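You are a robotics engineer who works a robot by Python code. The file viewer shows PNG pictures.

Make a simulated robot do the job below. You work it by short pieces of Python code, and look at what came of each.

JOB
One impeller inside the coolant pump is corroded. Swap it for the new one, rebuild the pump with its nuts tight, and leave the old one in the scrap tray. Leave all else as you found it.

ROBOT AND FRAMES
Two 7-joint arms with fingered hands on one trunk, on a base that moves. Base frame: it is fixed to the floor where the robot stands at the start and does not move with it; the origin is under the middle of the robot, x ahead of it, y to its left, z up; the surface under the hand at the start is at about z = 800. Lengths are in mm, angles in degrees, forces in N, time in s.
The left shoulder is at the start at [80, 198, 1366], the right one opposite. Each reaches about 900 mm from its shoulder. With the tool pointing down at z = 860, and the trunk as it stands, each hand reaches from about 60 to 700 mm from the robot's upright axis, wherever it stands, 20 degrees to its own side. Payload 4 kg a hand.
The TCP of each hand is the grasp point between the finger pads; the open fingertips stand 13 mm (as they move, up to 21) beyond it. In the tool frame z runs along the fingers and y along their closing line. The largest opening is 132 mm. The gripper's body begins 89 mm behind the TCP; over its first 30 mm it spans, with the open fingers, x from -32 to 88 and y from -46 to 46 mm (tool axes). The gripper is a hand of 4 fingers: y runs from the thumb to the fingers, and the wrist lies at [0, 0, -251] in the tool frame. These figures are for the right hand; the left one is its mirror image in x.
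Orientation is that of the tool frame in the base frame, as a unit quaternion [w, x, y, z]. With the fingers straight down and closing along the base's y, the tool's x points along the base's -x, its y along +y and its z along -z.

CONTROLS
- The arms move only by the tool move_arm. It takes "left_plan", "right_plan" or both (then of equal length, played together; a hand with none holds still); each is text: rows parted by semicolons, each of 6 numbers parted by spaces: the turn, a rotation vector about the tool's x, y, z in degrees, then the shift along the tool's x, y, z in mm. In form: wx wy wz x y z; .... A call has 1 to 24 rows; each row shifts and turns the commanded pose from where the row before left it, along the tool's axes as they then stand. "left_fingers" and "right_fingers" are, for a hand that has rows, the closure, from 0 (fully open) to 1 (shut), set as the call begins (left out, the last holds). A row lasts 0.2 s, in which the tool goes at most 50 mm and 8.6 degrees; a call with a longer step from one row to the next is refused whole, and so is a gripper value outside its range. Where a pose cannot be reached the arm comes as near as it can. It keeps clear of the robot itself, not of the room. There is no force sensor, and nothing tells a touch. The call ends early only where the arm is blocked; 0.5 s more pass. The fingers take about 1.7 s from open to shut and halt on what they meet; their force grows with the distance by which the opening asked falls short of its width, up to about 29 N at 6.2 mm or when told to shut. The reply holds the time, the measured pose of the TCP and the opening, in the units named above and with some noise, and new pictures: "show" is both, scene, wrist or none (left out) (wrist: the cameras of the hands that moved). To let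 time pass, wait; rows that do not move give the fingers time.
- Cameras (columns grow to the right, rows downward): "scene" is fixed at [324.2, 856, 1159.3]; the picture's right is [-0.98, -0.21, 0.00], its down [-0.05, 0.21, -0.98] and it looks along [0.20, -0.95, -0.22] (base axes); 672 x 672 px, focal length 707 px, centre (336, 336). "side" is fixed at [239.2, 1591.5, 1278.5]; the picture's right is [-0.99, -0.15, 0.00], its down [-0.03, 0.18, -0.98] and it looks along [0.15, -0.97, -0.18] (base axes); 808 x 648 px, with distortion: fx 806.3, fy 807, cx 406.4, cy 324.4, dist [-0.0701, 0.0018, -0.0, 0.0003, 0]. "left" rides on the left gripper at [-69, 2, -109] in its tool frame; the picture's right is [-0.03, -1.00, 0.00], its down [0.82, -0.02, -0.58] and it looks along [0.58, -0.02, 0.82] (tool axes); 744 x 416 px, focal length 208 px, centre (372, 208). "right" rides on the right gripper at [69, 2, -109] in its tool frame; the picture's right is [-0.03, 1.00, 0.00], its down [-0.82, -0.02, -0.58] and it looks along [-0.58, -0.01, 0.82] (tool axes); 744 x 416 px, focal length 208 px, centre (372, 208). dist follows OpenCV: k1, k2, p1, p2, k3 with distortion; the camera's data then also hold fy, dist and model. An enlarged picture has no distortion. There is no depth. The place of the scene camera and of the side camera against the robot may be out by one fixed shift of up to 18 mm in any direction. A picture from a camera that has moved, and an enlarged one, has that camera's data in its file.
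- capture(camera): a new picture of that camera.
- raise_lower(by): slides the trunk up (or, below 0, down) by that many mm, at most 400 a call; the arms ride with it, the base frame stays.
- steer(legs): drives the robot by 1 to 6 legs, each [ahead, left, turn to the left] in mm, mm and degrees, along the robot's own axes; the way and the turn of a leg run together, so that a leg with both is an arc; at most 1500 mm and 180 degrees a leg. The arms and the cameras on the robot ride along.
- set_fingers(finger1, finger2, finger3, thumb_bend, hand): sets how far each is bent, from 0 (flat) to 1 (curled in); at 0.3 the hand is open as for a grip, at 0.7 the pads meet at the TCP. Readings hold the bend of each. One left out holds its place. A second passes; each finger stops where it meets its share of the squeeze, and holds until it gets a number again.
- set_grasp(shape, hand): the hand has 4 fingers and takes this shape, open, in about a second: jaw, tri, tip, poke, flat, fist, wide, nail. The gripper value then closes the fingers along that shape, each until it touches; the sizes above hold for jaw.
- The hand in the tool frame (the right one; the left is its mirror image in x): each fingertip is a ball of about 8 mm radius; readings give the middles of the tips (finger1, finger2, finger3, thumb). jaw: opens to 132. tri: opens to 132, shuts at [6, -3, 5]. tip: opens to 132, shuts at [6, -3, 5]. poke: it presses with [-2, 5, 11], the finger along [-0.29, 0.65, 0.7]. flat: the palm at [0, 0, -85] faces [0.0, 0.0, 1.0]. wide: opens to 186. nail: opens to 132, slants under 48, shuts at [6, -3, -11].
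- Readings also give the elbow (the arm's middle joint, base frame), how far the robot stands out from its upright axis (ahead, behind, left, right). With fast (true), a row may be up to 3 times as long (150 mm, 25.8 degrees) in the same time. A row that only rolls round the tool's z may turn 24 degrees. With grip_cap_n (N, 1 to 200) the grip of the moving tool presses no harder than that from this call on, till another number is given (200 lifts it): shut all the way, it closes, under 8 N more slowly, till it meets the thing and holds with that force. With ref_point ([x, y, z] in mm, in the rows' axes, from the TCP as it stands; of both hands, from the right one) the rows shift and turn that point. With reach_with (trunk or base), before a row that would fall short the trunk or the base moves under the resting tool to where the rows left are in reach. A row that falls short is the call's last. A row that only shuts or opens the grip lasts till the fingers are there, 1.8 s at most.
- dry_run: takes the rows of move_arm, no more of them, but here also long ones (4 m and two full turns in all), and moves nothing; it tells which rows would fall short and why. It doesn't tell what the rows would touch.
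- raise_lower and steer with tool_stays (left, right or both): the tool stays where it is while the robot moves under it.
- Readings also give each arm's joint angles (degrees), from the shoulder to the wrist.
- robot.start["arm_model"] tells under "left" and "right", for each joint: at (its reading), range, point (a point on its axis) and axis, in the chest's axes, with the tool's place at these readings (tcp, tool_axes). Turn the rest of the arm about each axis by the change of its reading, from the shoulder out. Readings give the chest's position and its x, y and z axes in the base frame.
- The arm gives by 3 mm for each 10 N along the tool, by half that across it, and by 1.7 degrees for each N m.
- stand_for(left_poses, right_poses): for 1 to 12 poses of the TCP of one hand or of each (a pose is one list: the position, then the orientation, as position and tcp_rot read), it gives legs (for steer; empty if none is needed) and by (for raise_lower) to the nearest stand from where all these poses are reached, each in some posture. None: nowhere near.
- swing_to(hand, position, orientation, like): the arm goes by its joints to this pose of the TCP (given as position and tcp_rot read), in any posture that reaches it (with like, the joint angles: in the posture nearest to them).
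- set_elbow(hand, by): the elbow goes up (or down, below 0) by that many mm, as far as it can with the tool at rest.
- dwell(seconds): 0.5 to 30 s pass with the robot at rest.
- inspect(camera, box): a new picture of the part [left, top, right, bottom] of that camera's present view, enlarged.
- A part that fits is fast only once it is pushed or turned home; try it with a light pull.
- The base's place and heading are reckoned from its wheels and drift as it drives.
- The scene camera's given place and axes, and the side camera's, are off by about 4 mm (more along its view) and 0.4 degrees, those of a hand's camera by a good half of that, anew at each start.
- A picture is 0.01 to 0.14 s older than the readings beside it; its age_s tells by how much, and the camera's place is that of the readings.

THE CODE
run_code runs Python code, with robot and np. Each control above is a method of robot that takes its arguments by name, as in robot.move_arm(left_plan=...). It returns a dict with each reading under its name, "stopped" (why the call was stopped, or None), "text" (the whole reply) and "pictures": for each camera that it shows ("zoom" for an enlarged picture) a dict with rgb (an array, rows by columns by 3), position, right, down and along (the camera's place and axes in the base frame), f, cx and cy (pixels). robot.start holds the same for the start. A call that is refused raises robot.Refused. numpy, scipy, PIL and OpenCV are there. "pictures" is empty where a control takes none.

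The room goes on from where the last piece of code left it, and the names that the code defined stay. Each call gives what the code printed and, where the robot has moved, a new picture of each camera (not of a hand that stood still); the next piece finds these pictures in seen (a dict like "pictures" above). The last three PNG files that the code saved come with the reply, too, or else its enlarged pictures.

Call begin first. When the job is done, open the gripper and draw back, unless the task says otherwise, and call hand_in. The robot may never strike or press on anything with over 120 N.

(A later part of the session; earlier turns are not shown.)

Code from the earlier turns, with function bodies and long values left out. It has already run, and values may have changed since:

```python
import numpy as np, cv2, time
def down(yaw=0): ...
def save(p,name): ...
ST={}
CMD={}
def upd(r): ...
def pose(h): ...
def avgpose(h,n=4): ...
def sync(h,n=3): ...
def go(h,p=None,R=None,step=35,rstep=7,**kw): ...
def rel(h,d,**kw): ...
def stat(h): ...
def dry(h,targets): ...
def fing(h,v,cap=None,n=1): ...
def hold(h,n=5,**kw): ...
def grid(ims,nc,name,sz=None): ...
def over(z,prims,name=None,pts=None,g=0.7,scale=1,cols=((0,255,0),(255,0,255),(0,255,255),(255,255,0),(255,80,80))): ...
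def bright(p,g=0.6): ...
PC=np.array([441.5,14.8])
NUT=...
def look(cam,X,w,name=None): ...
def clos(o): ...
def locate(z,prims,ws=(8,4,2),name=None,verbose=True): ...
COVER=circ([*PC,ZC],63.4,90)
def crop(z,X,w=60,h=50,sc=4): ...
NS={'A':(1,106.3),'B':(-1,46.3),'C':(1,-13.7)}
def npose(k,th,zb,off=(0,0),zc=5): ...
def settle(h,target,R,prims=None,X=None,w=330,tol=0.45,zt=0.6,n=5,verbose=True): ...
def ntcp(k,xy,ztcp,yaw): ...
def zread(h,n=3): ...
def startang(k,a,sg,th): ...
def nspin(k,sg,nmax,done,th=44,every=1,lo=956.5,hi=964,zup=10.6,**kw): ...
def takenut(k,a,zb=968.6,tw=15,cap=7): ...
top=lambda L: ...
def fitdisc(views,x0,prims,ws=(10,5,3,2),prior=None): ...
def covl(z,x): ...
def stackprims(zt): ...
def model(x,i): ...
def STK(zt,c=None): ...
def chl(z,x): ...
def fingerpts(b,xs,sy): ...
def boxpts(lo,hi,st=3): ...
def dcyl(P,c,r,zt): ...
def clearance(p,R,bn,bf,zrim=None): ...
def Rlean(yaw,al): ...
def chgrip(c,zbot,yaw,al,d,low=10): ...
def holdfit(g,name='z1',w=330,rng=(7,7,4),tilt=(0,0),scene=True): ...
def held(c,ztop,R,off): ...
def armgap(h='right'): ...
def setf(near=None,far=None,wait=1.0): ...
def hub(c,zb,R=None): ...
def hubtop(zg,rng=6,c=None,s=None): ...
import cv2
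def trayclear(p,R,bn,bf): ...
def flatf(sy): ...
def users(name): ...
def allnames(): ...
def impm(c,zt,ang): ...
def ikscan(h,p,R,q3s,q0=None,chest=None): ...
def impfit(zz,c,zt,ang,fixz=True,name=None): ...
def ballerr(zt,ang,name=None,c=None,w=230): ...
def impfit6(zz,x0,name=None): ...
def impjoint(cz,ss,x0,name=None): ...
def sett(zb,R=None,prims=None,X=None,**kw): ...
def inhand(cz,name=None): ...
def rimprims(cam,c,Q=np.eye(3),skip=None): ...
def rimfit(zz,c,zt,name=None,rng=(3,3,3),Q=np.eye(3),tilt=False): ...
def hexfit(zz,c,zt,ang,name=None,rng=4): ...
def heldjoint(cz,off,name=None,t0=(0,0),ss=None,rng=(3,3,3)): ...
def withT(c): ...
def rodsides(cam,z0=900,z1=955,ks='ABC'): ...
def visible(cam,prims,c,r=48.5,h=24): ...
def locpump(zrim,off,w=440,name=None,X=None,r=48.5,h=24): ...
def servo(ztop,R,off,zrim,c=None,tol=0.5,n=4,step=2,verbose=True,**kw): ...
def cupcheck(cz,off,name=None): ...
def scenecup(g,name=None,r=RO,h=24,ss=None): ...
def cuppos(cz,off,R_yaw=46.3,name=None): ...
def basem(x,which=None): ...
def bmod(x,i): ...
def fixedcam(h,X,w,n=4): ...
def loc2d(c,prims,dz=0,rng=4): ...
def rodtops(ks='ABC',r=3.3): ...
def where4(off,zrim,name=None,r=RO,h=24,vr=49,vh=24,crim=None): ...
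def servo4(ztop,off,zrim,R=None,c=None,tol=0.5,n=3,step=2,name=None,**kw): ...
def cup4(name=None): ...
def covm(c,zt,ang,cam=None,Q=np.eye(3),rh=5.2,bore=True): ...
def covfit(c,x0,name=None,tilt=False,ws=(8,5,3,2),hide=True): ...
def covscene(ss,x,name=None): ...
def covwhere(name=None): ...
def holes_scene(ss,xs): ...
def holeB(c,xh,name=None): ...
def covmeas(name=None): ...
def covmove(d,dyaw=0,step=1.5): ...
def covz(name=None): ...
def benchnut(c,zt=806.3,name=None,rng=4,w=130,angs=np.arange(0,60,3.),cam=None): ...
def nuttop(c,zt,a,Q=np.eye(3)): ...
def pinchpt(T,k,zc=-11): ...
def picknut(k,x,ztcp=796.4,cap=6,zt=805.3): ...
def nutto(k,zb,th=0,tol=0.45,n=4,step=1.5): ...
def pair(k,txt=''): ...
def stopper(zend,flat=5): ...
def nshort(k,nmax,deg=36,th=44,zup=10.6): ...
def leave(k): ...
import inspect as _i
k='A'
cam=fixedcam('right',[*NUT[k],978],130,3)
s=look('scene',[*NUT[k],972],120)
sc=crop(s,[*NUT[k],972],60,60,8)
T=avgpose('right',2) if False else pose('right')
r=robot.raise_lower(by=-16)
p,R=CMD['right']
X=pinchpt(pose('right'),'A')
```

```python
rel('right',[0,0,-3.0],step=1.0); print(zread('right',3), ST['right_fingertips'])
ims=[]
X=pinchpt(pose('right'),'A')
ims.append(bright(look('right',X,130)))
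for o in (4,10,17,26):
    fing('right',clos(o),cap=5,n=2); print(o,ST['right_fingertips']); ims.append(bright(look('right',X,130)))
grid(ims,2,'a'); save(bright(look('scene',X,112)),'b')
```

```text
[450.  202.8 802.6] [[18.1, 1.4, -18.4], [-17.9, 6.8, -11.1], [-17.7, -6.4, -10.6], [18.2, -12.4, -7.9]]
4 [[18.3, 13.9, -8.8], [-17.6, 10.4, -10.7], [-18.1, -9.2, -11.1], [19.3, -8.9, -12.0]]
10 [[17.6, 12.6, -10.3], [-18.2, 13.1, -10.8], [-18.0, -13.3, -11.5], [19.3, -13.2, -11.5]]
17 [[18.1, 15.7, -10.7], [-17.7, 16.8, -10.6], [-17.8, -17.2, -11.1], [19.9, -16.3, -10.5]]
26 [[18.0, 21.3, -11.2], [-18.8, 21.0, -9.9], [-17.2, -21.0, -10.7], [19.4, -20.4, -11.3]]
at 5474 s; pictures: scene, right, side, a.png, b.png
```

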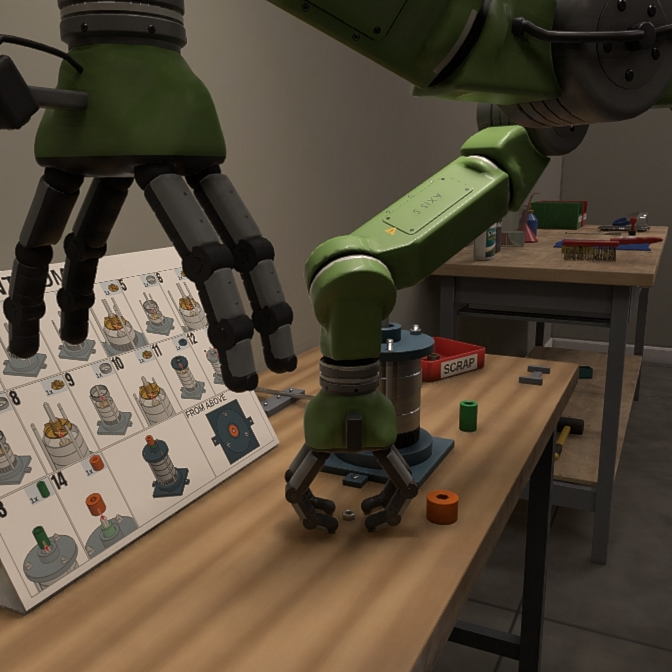

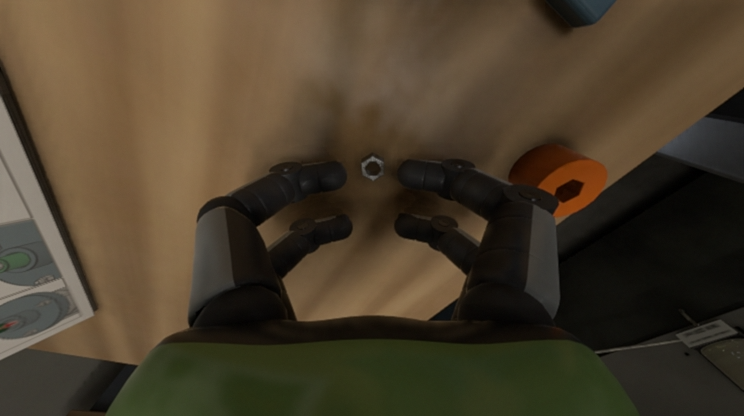

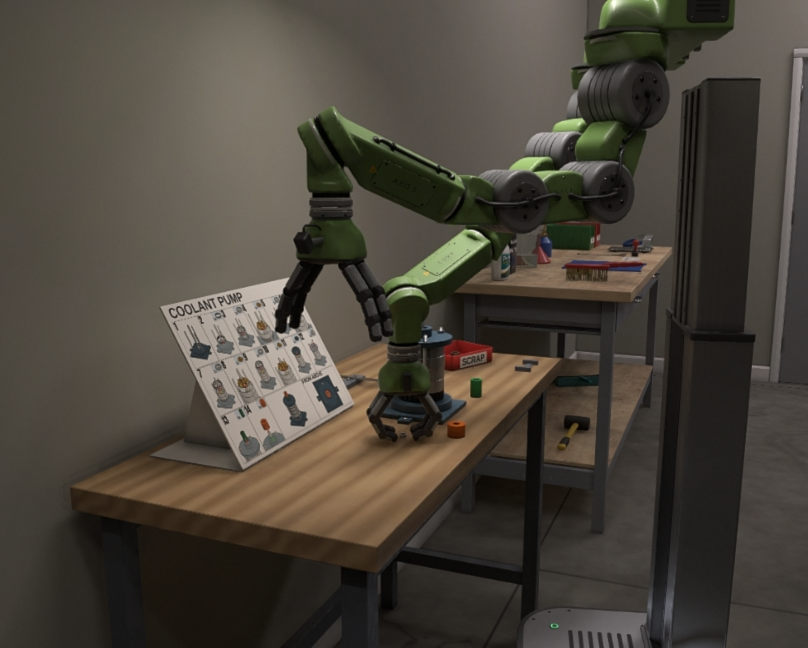

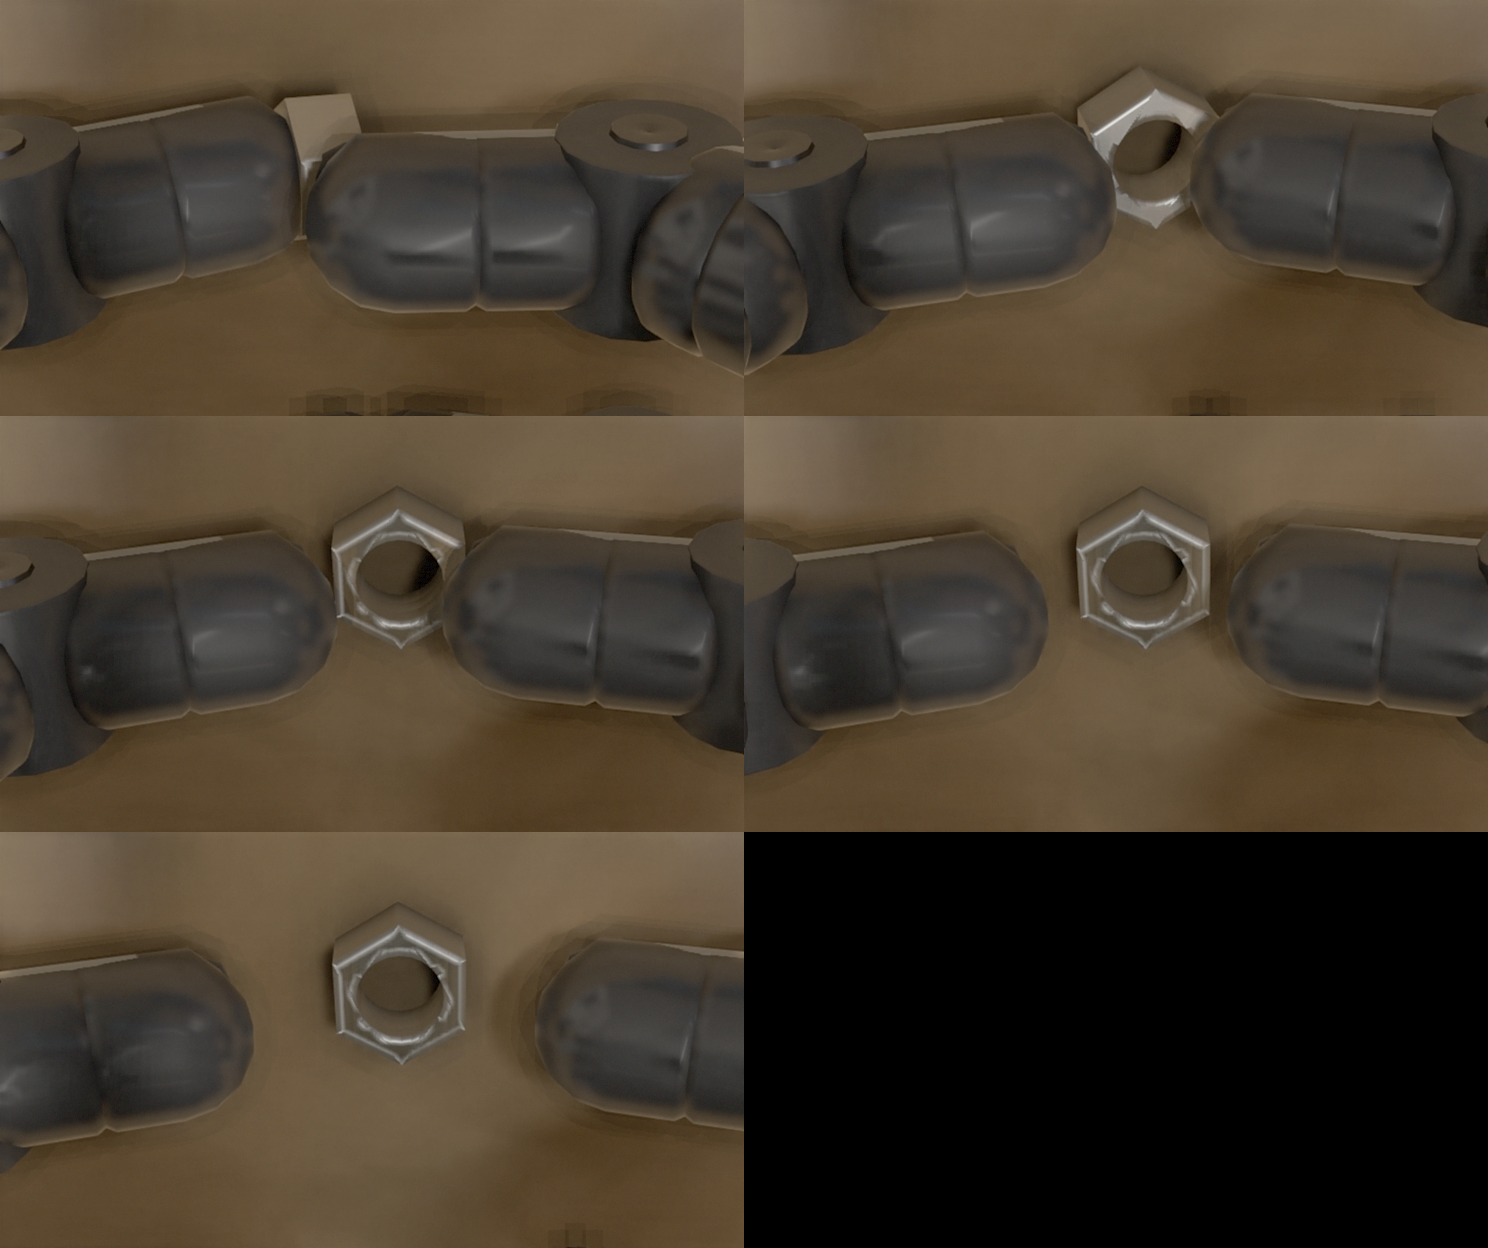

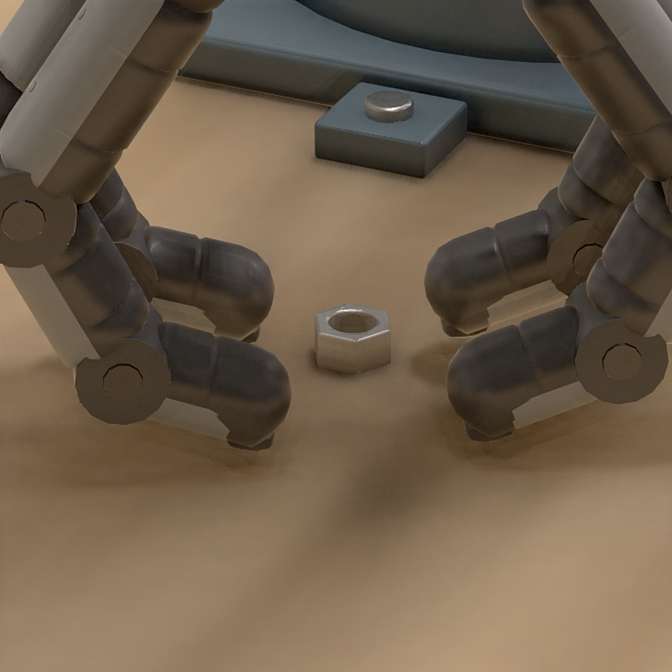

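```python
sync('right',2); p,R=CMD['right']; R=down(106.3)
go('right',p+[0,0,75],R,step=10)
r=robot.raise_lower(by=-50); upd(r); sync('right',3); sync('left',1); stat('right')
go('right',[p[0],p[1],828],R,step=8)
fing('right',clos(24),cap=5,n=1)
c0=np.array([455,185.5]); obs=[]
for d in ([0,0,0],[-6,22,-8],[0,0,-22]):
    go('right',np.array([p[0],p[1],828])+d,R,step=6)
    row=[]
    cam=fixedcam('right',[*c0,806],130,3)
    for zt in (804,806,808):
        x,_=benchnut(c0,zt,cam=cam,rng=5); row.append(x)
    print(cam['T'][0],np.round(row,2).tolist())
save(bright(cam),'a')
```

```text
right pos [450.4 202.4 824.7] err [-0.  0. -0.] [ 0.1 -0.1  0.1] open 25.9 q [-47.3, 34.3, 10.2, 43.8, 145.8, 107.0, -3.0] chest 1357.6 t 5480.7
[447.8 202.9 827.1] [[453.18, 185.15, 13.75], [453.37, 184.15, 15.84], [453.72, 183.54, 8.92]]
[440.9 225.1 822.1] [[452.82, 185.47, 25.12], [452.93, 185.12, 16.17], [452.92, 184.64, 16.14]]
[447.6 204.8 806.4] [[452.33, 186.4, 14.29], [452.57, 185.59, 15.81], [452.63, 184.88, 16.46]]
at 5489 s; pictures: scene, right, left, side, a.png
```

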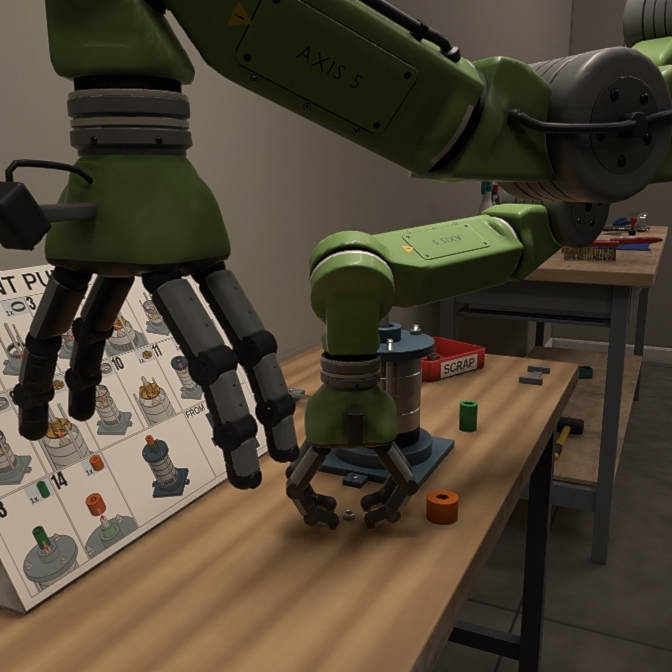

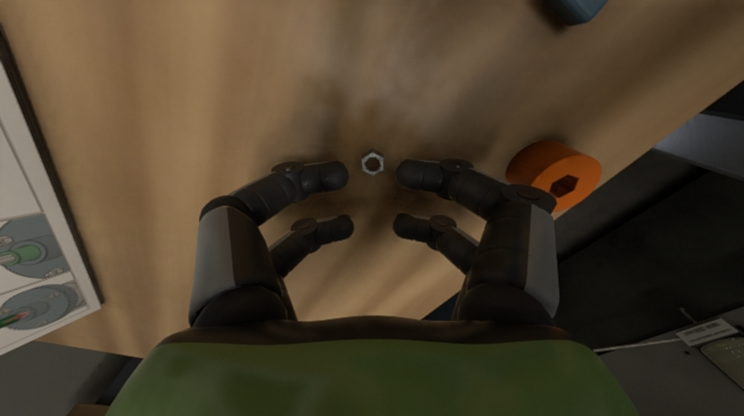

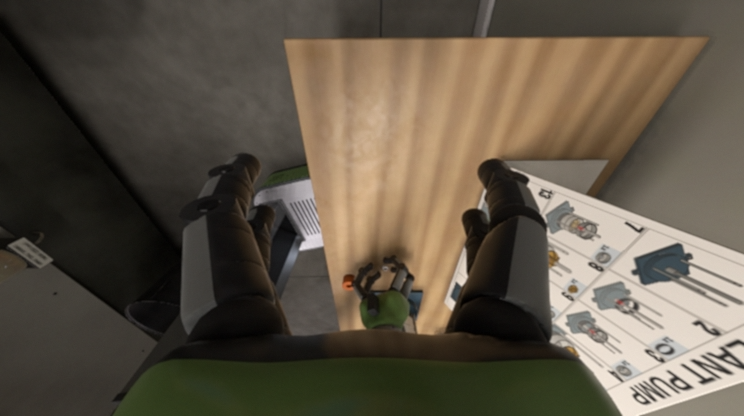

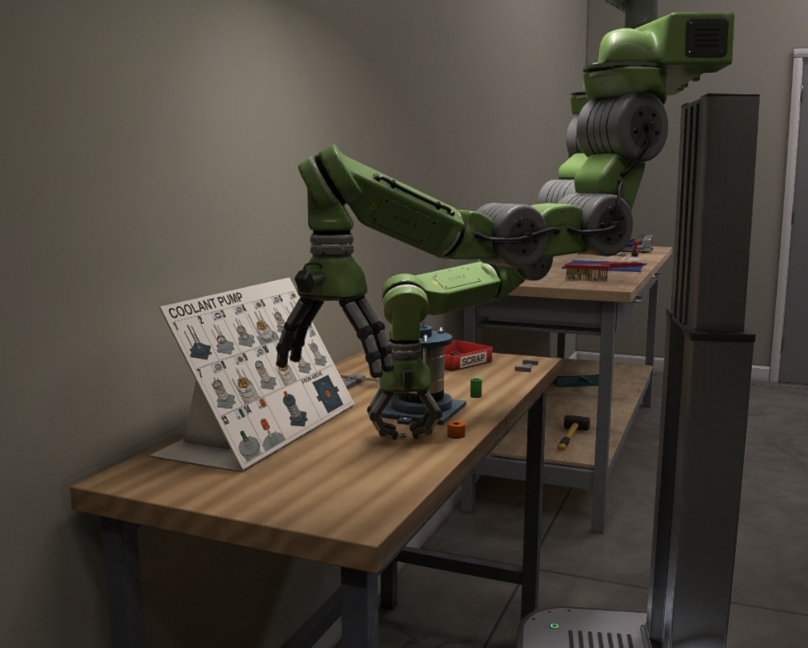

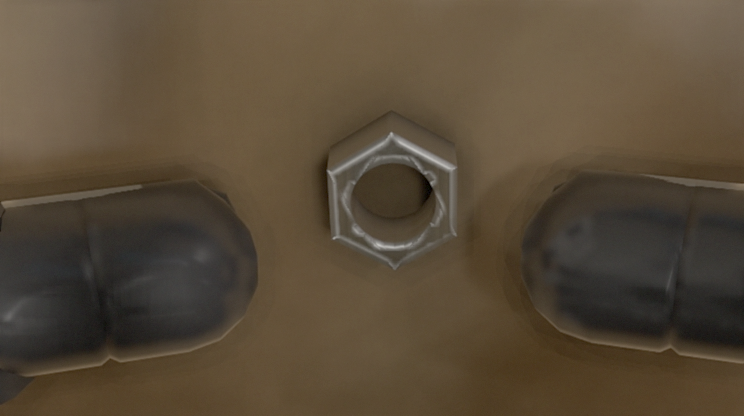

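```python
c=np.array([452.7,185.4]); zt=806.2; R=down(106.0)
p,_=ntcp('A',c,801,106.0); sync('right',3); go('right',p,R,step=2)
for i in range(5):
    x,cam=benchnut(c,zt,rng=3,angs=np.arange(10,23,3.)); T=cam['T']; e=np.r_[pinchpt(T,'A')[:2]-x[:2],T[0][2]-799.7]; print(x,np.round(e,2))
    if np.linalg.norm(e[:2])<0.8 and abs(e[2])<0.6: break
    if i<4: rel('right',-0.7*e,step=1.0)
save(bright(cam),'a'); save(bright(look('scene',[*c,806],112)),'b')
```

```text
[453.5 185.3  15.8] [ 0.3 -0.7  2.6]
[454.1 184.5  16. ] [ 0.1  0.3 -0.6]
[452.8 184.8  16.3] [-0.7  0.1  0.9]
[451.9 186.   16.1] [ 0.3 -0.3  0.6]
[451.9 186.5  18.4] [ 0.4 -0.8  0.7]
at 5502 s; pictures: scene, right, side, a.png, b.png
```

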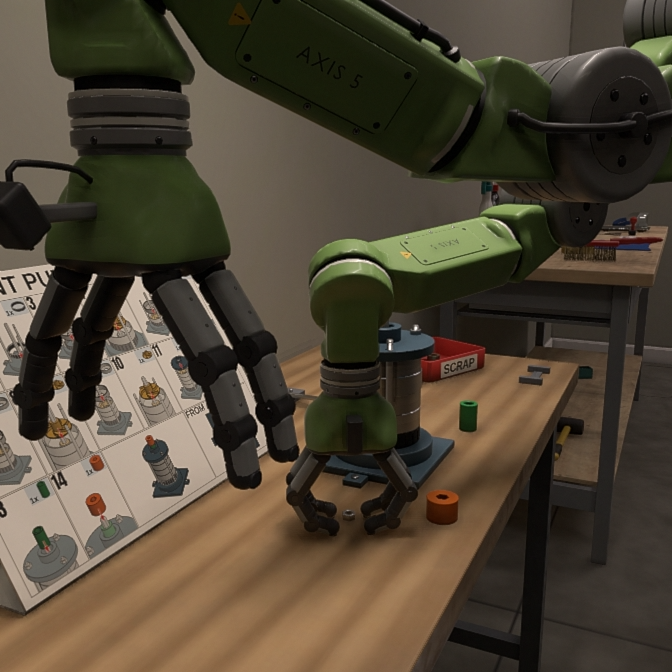

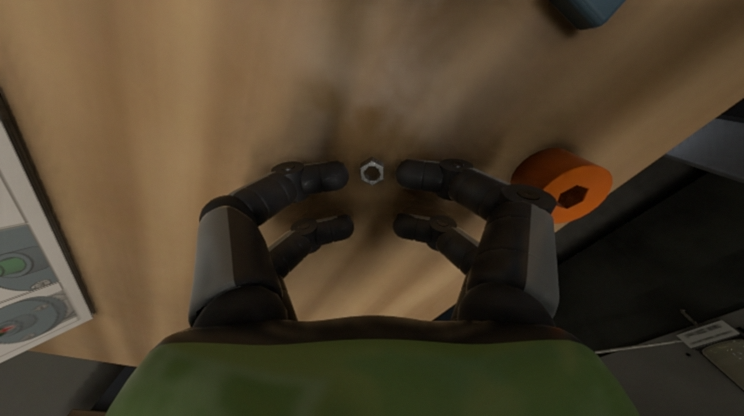

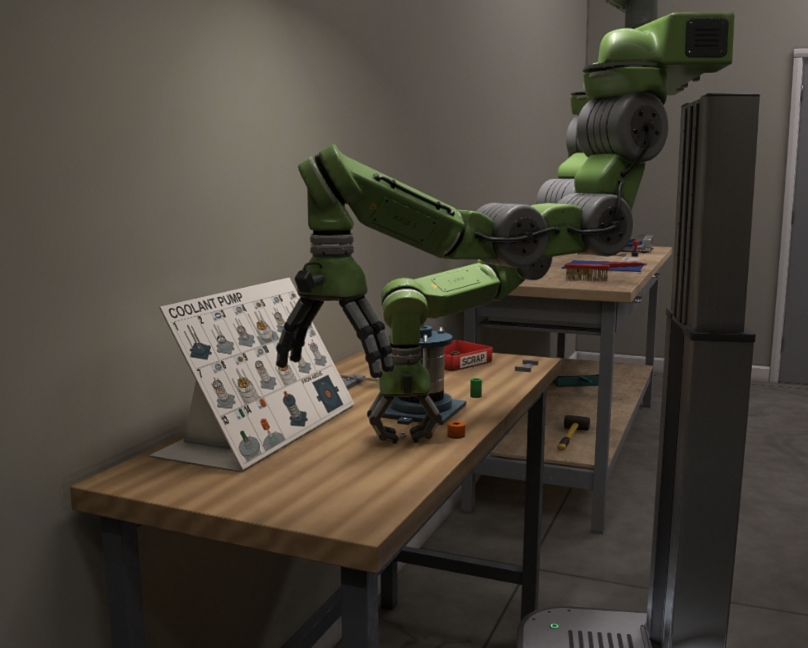

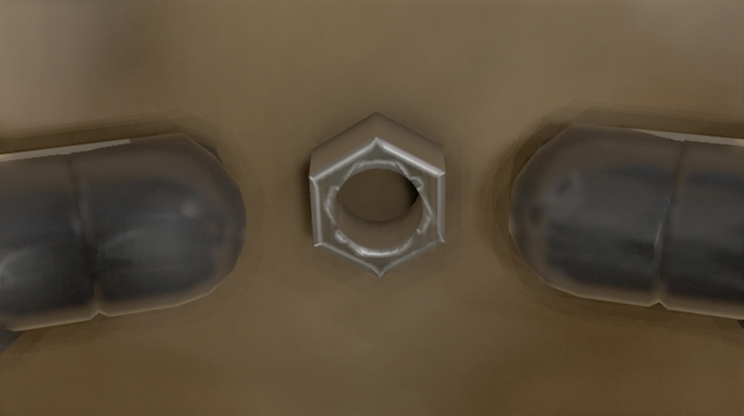

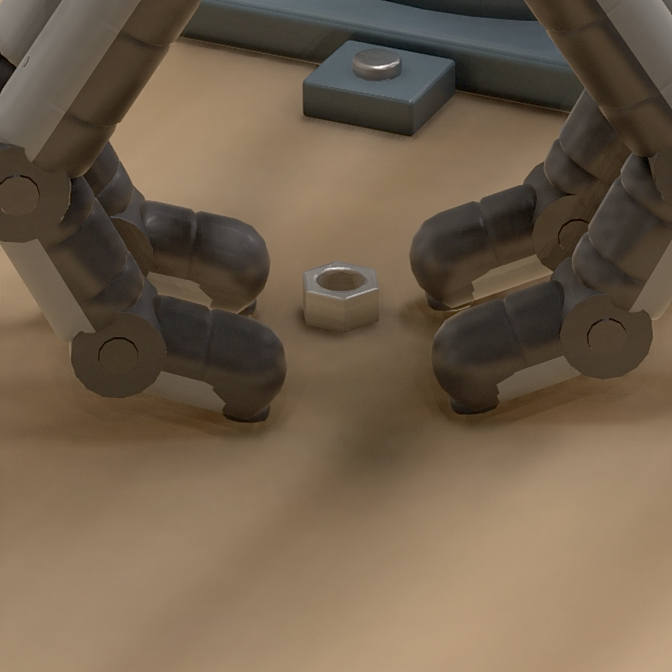

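```python
fing('right',clos(1),cap=6,n=1); hold('right',3); print(ST['right_fingertips']); z1=look('right',[*c,zt],130); s1=look('scene',[*c,806],112)
rel('right',[0,0,12],step=3); hold('right',2); print(ST['right_fingertips']); z2=look('right',[*c,zt+12],130)
robot.dwell(seconds=4); hold('right',1); print(ST['right_fingertips']); z3=look('right',[*c,zt+12],130); s2=look('scene',[*c,818],112)
grid([bright(a) for a in (z1,z2,z3)],2,'a'); grid([bright(s1),bright(s2)],2,'b')
```

```text
[[17.3, 10.4, -10.4], [-17.3, 5.7, -12.0], [-17.8, -5.7, -12.1], [19.6, -12.7, -10.8]]
[[17.3, 9.8, -10.1], [-17.3, 5.7, -12.0], [-17.8, -5.7, -12.1], [18.0, -12.8, -9.6]]
[[17.3, 9.8, -10.1], [-17.3, 5.7, -12.0], [-17.8, -5.7, -12.1], [18.0, -12.8, -9.6]]
at 5510 s; pictures: scene, right, side, a.png, b.png
```

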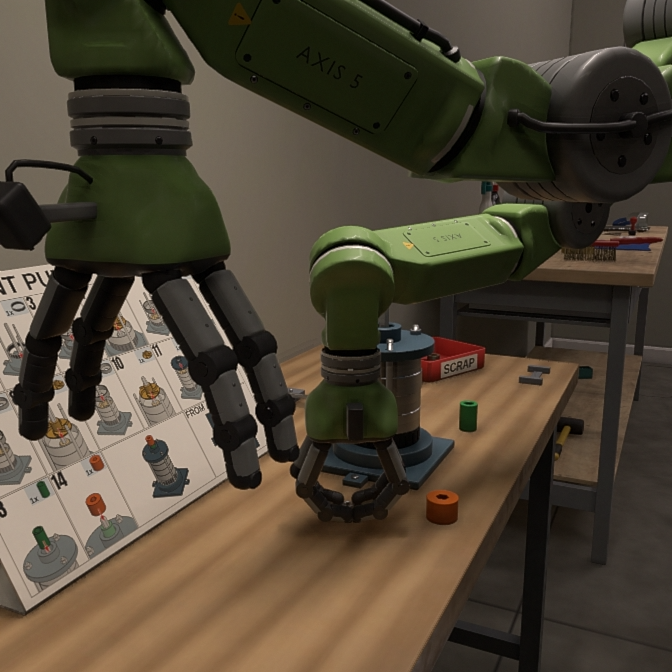

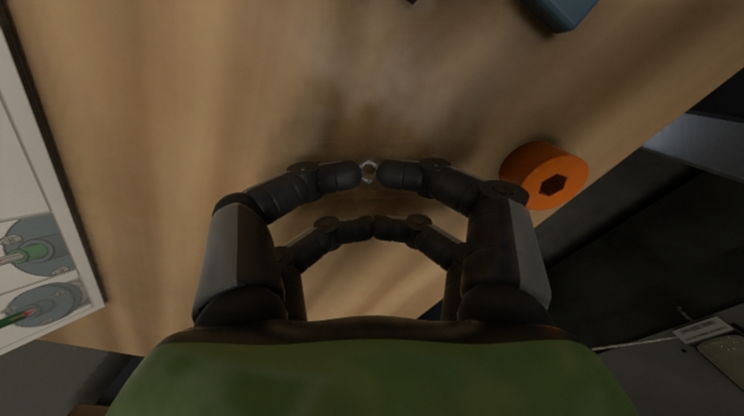

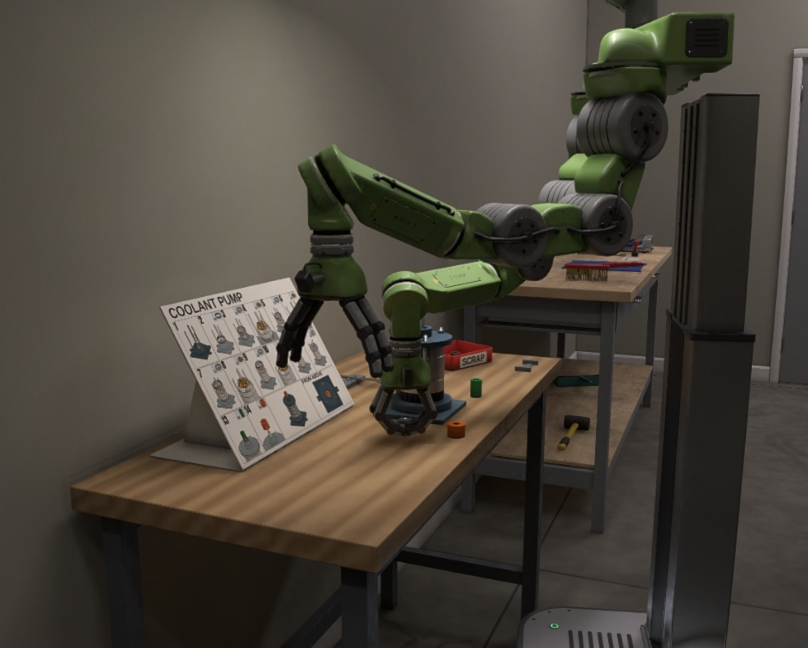

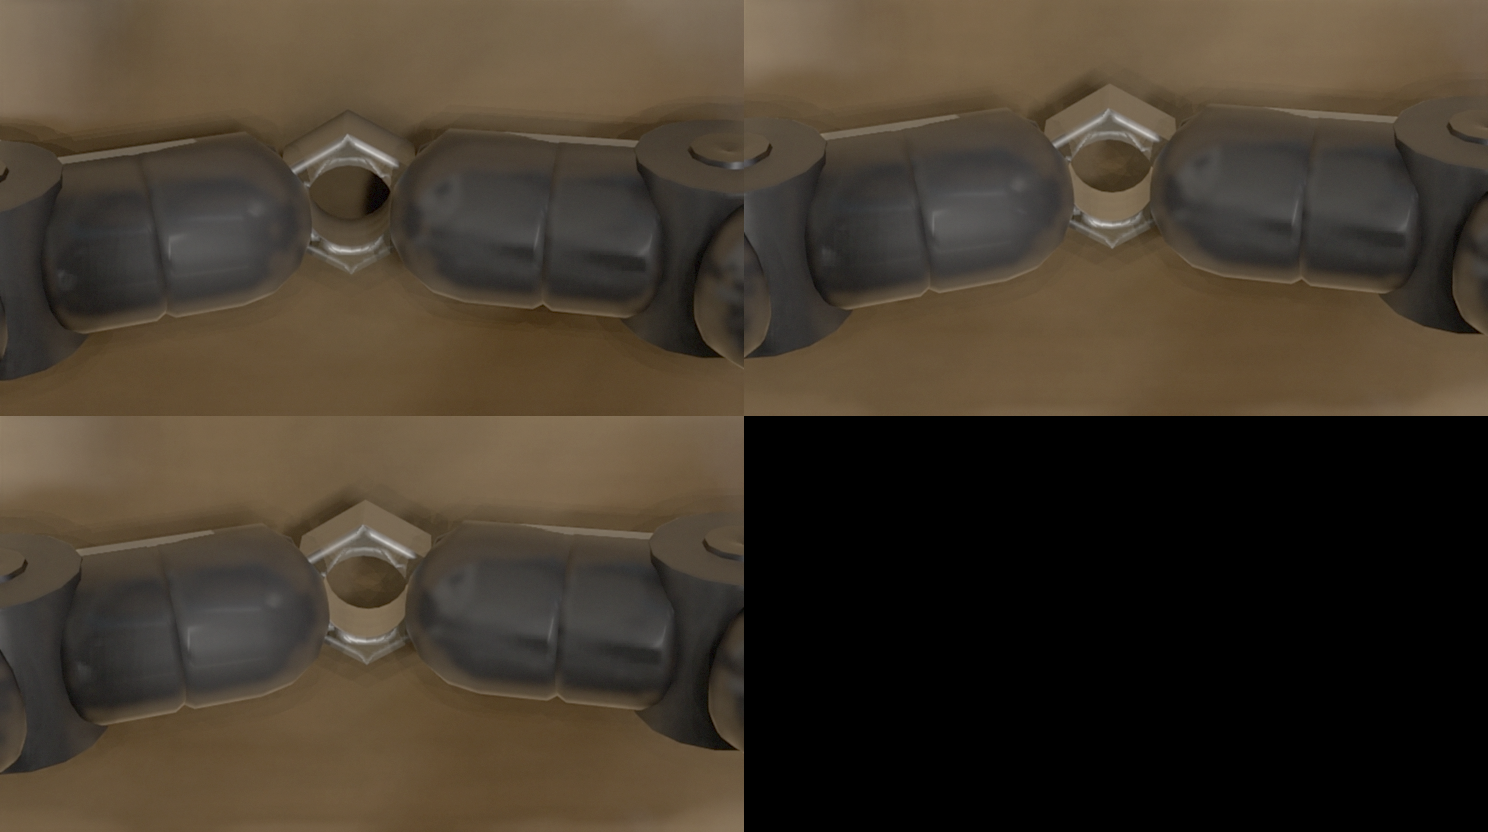

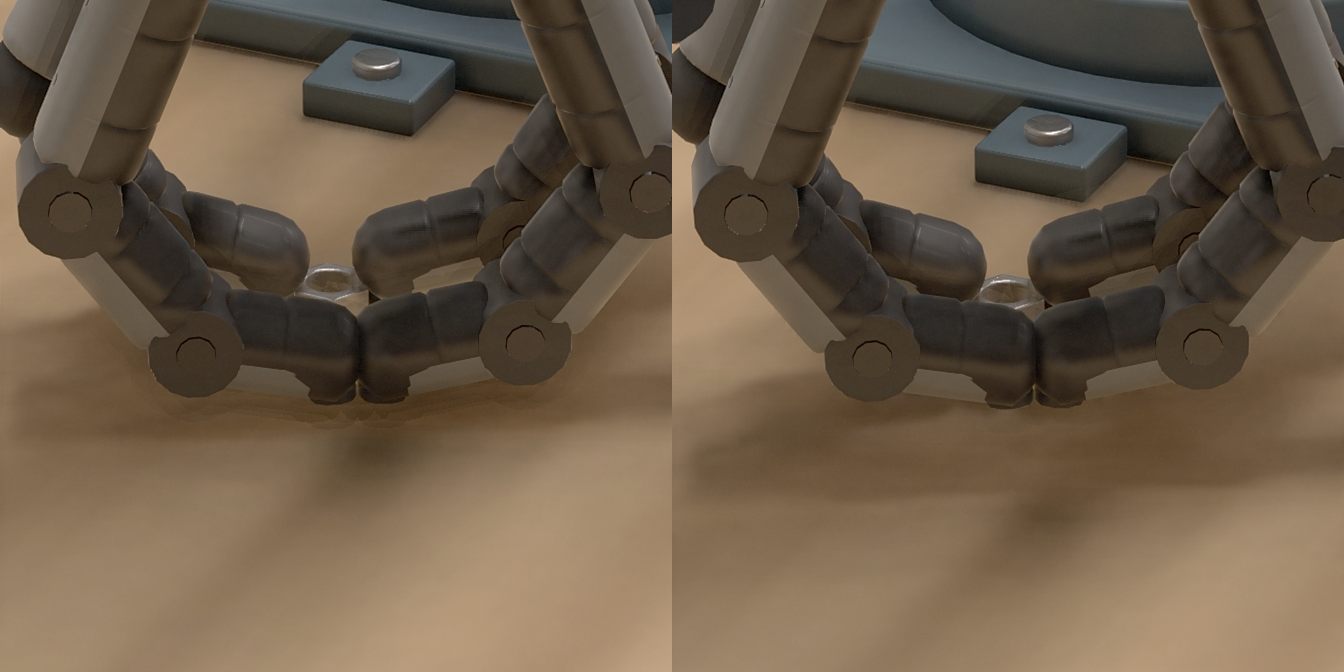

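```python
sync('right',3); p,R=CMD['right']; R=down(106.3)
go('right',np.r_[p[:2],890],R,step=7); print(ST['right_fingertips'])
go('right',np.r_[p[:2],982],R,step=7); print(ST['right_fingertips']); sync('right',3)
go('right',*npose('A',0,992,zc=-11),step=7); print(ST['right_fingertips']); stat('right')
c=settle('right',*npose('A',0,988,zc=-11),n=3)
cam=fixedcam('right',[*NUT[k],978],130,3); T=cam['T']; print(T[0])
for zt in (T[0][2]+5.0,T[0][2]+6.0,T[0][2]+7):
    x,_=benchnut(pinchpt(T,k)[:2],zt,'a' if abs(zt-T[0][2]-6)<.01 else None,cam=cam,angs=NS[k][1]+90+np.arange(-9,10,3.))
    print(zt,x,np.round(T[1].T@(np.array([*x[:2],zt-6.5])-T[0]),2))
s=look('scene',[*NUT[k],972],120)
sc=crop(s,[*NUT[k],972],100,100,4); cv2.imwrite('b.png',sc[:,:,::-1])
```

```text
[[17.7, 7.9, -12.1], [-17.3, 5.7, -12.0], [-17.8, -5.7, -12.1], [19.1, -14.6, -9.0]]
[[17.1, 10.0, -10.3], [-17.3, 5.7, -12.0], [-17.8, -5.7, -12.1], [18.7, -12.8, -9.7]]
[[17.1, 10.0, -10.3], [-17.3, 5.7, -12.0], [-17.8, -5.7, -12.1], [18.7, -12.8, -9.7]]
right pos [420.5  81.3 982.8] err [-1.4 -0.5  1.8] [-0.3 -0.1 -0. ] open 3.1 q [-39.4, -6.3, 64.9, 54.7, 118.2, 149.6, -38.5] chest 1371.8 t 5522.8
  e [ 1.  -1.4  6.6]  e [-1.6 -1.1  0.1]  e [ 2.5  1.2 -0. ]  e [0.9 0.2 1.3]
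[420.9  83.2 978.1]
983.1 [427.7  66.4 190.1] [18.1 -1.9  1.6]
984.1 [427.7  65.5 193.8] [18.9 -1.6  0.6]
985.1 [428.1  65.5 194.2] [19.  -2.  -0.4]
at 5527 s; pictures: scene, right, side, a.png, b.png
```

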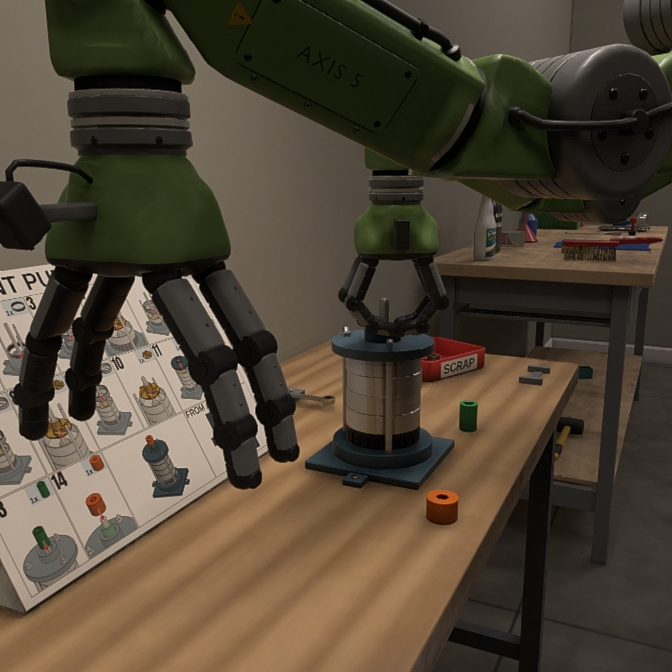

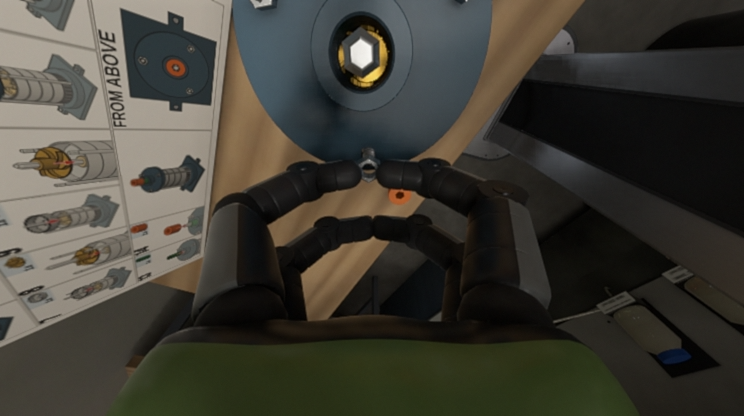

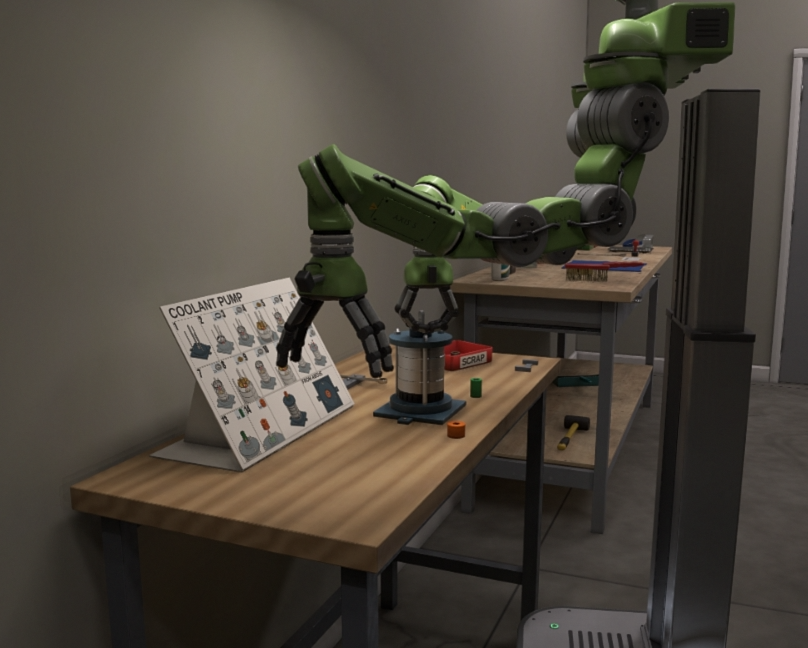

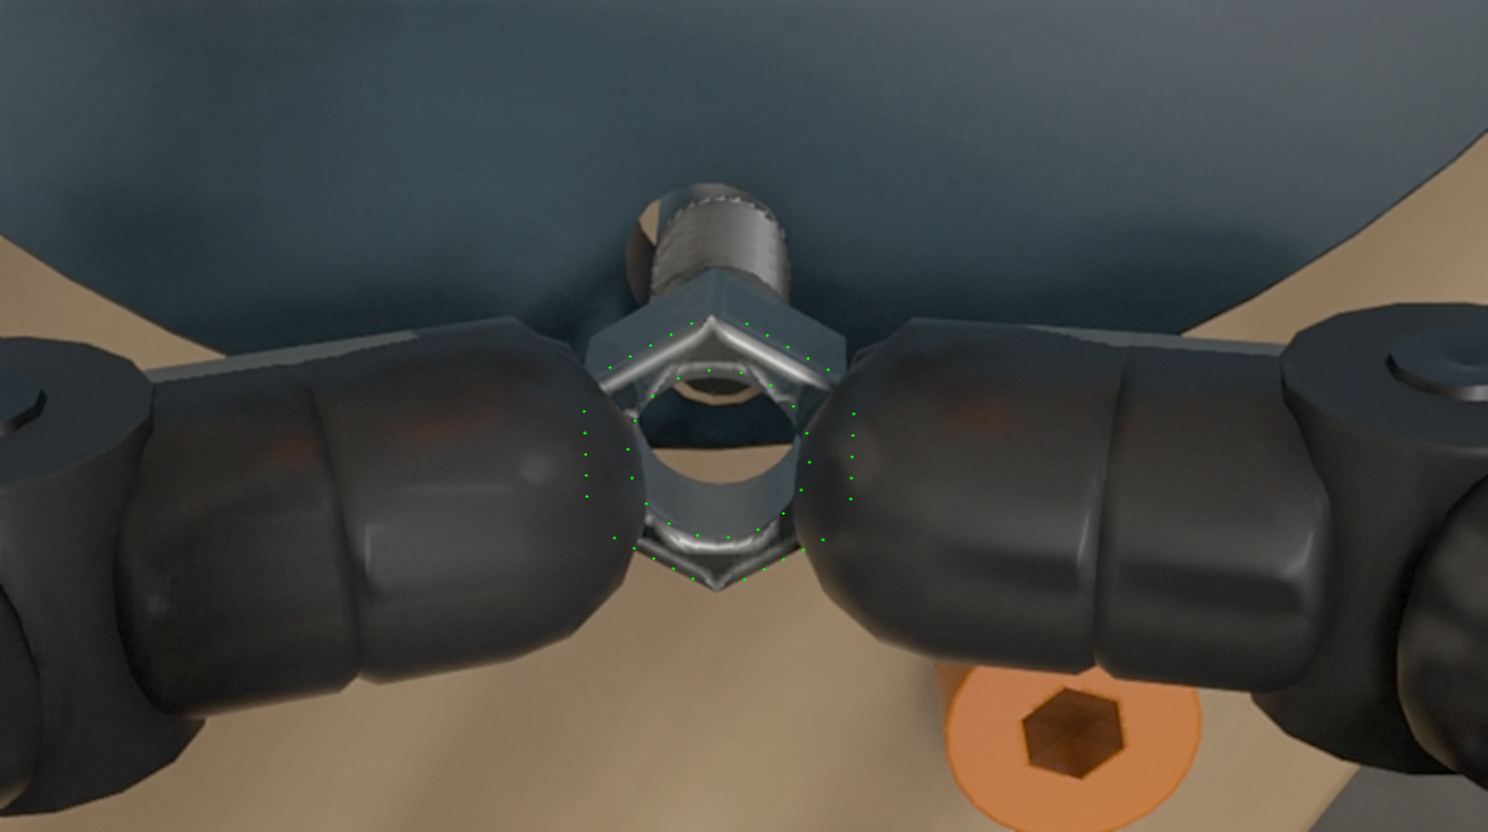

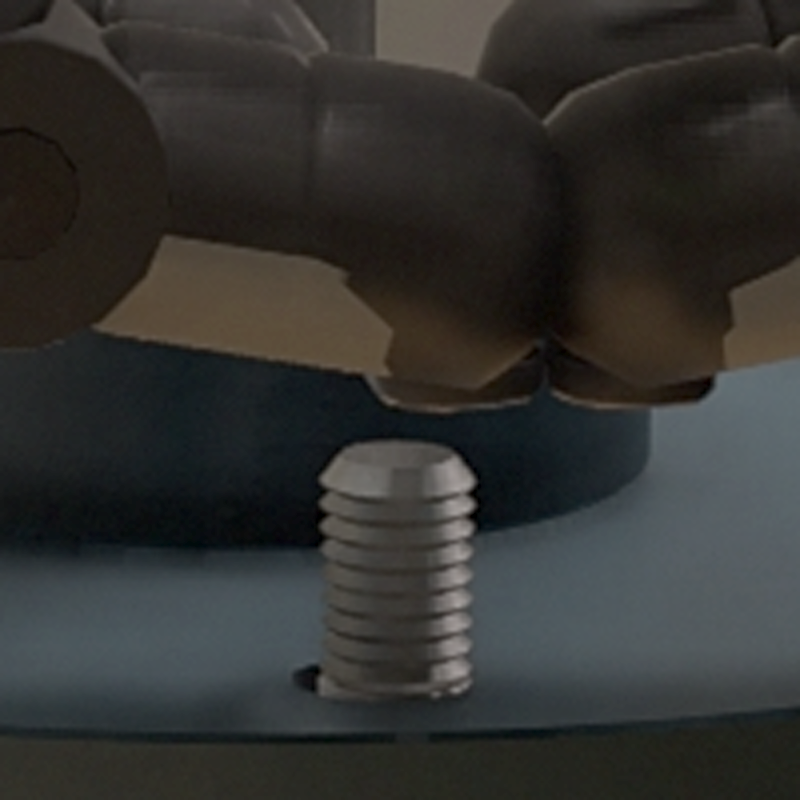

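```python
NOFF=np.array([18.1,-1.7,1.5])
c=nutto(k,972.0,n=6,tol=0.5)
z=look('right',[*PC,965],330); cc,x=locate(z,COVER,verbose=False); T=cc['T']
print(T[0], 'nut bottom',T[0]+T[1]@NOFF, NUT[k])
over(cc,[COVER] if not isinstance(COVER,list) else COVER,'b',scale=2)
grid([pair(k,'972')],1,'a')
```

```text
e [-2.6 -1.2  0.9]  e [1.  0.6 0.6]  e [-0.2  0.4 -0.4]
[420.1  81.8 973.2] nut bottom [426.4  64.8 971.8] [426.9  64.6]
at 5530 s; pictures: scene, right, side, b.png, a.png
```

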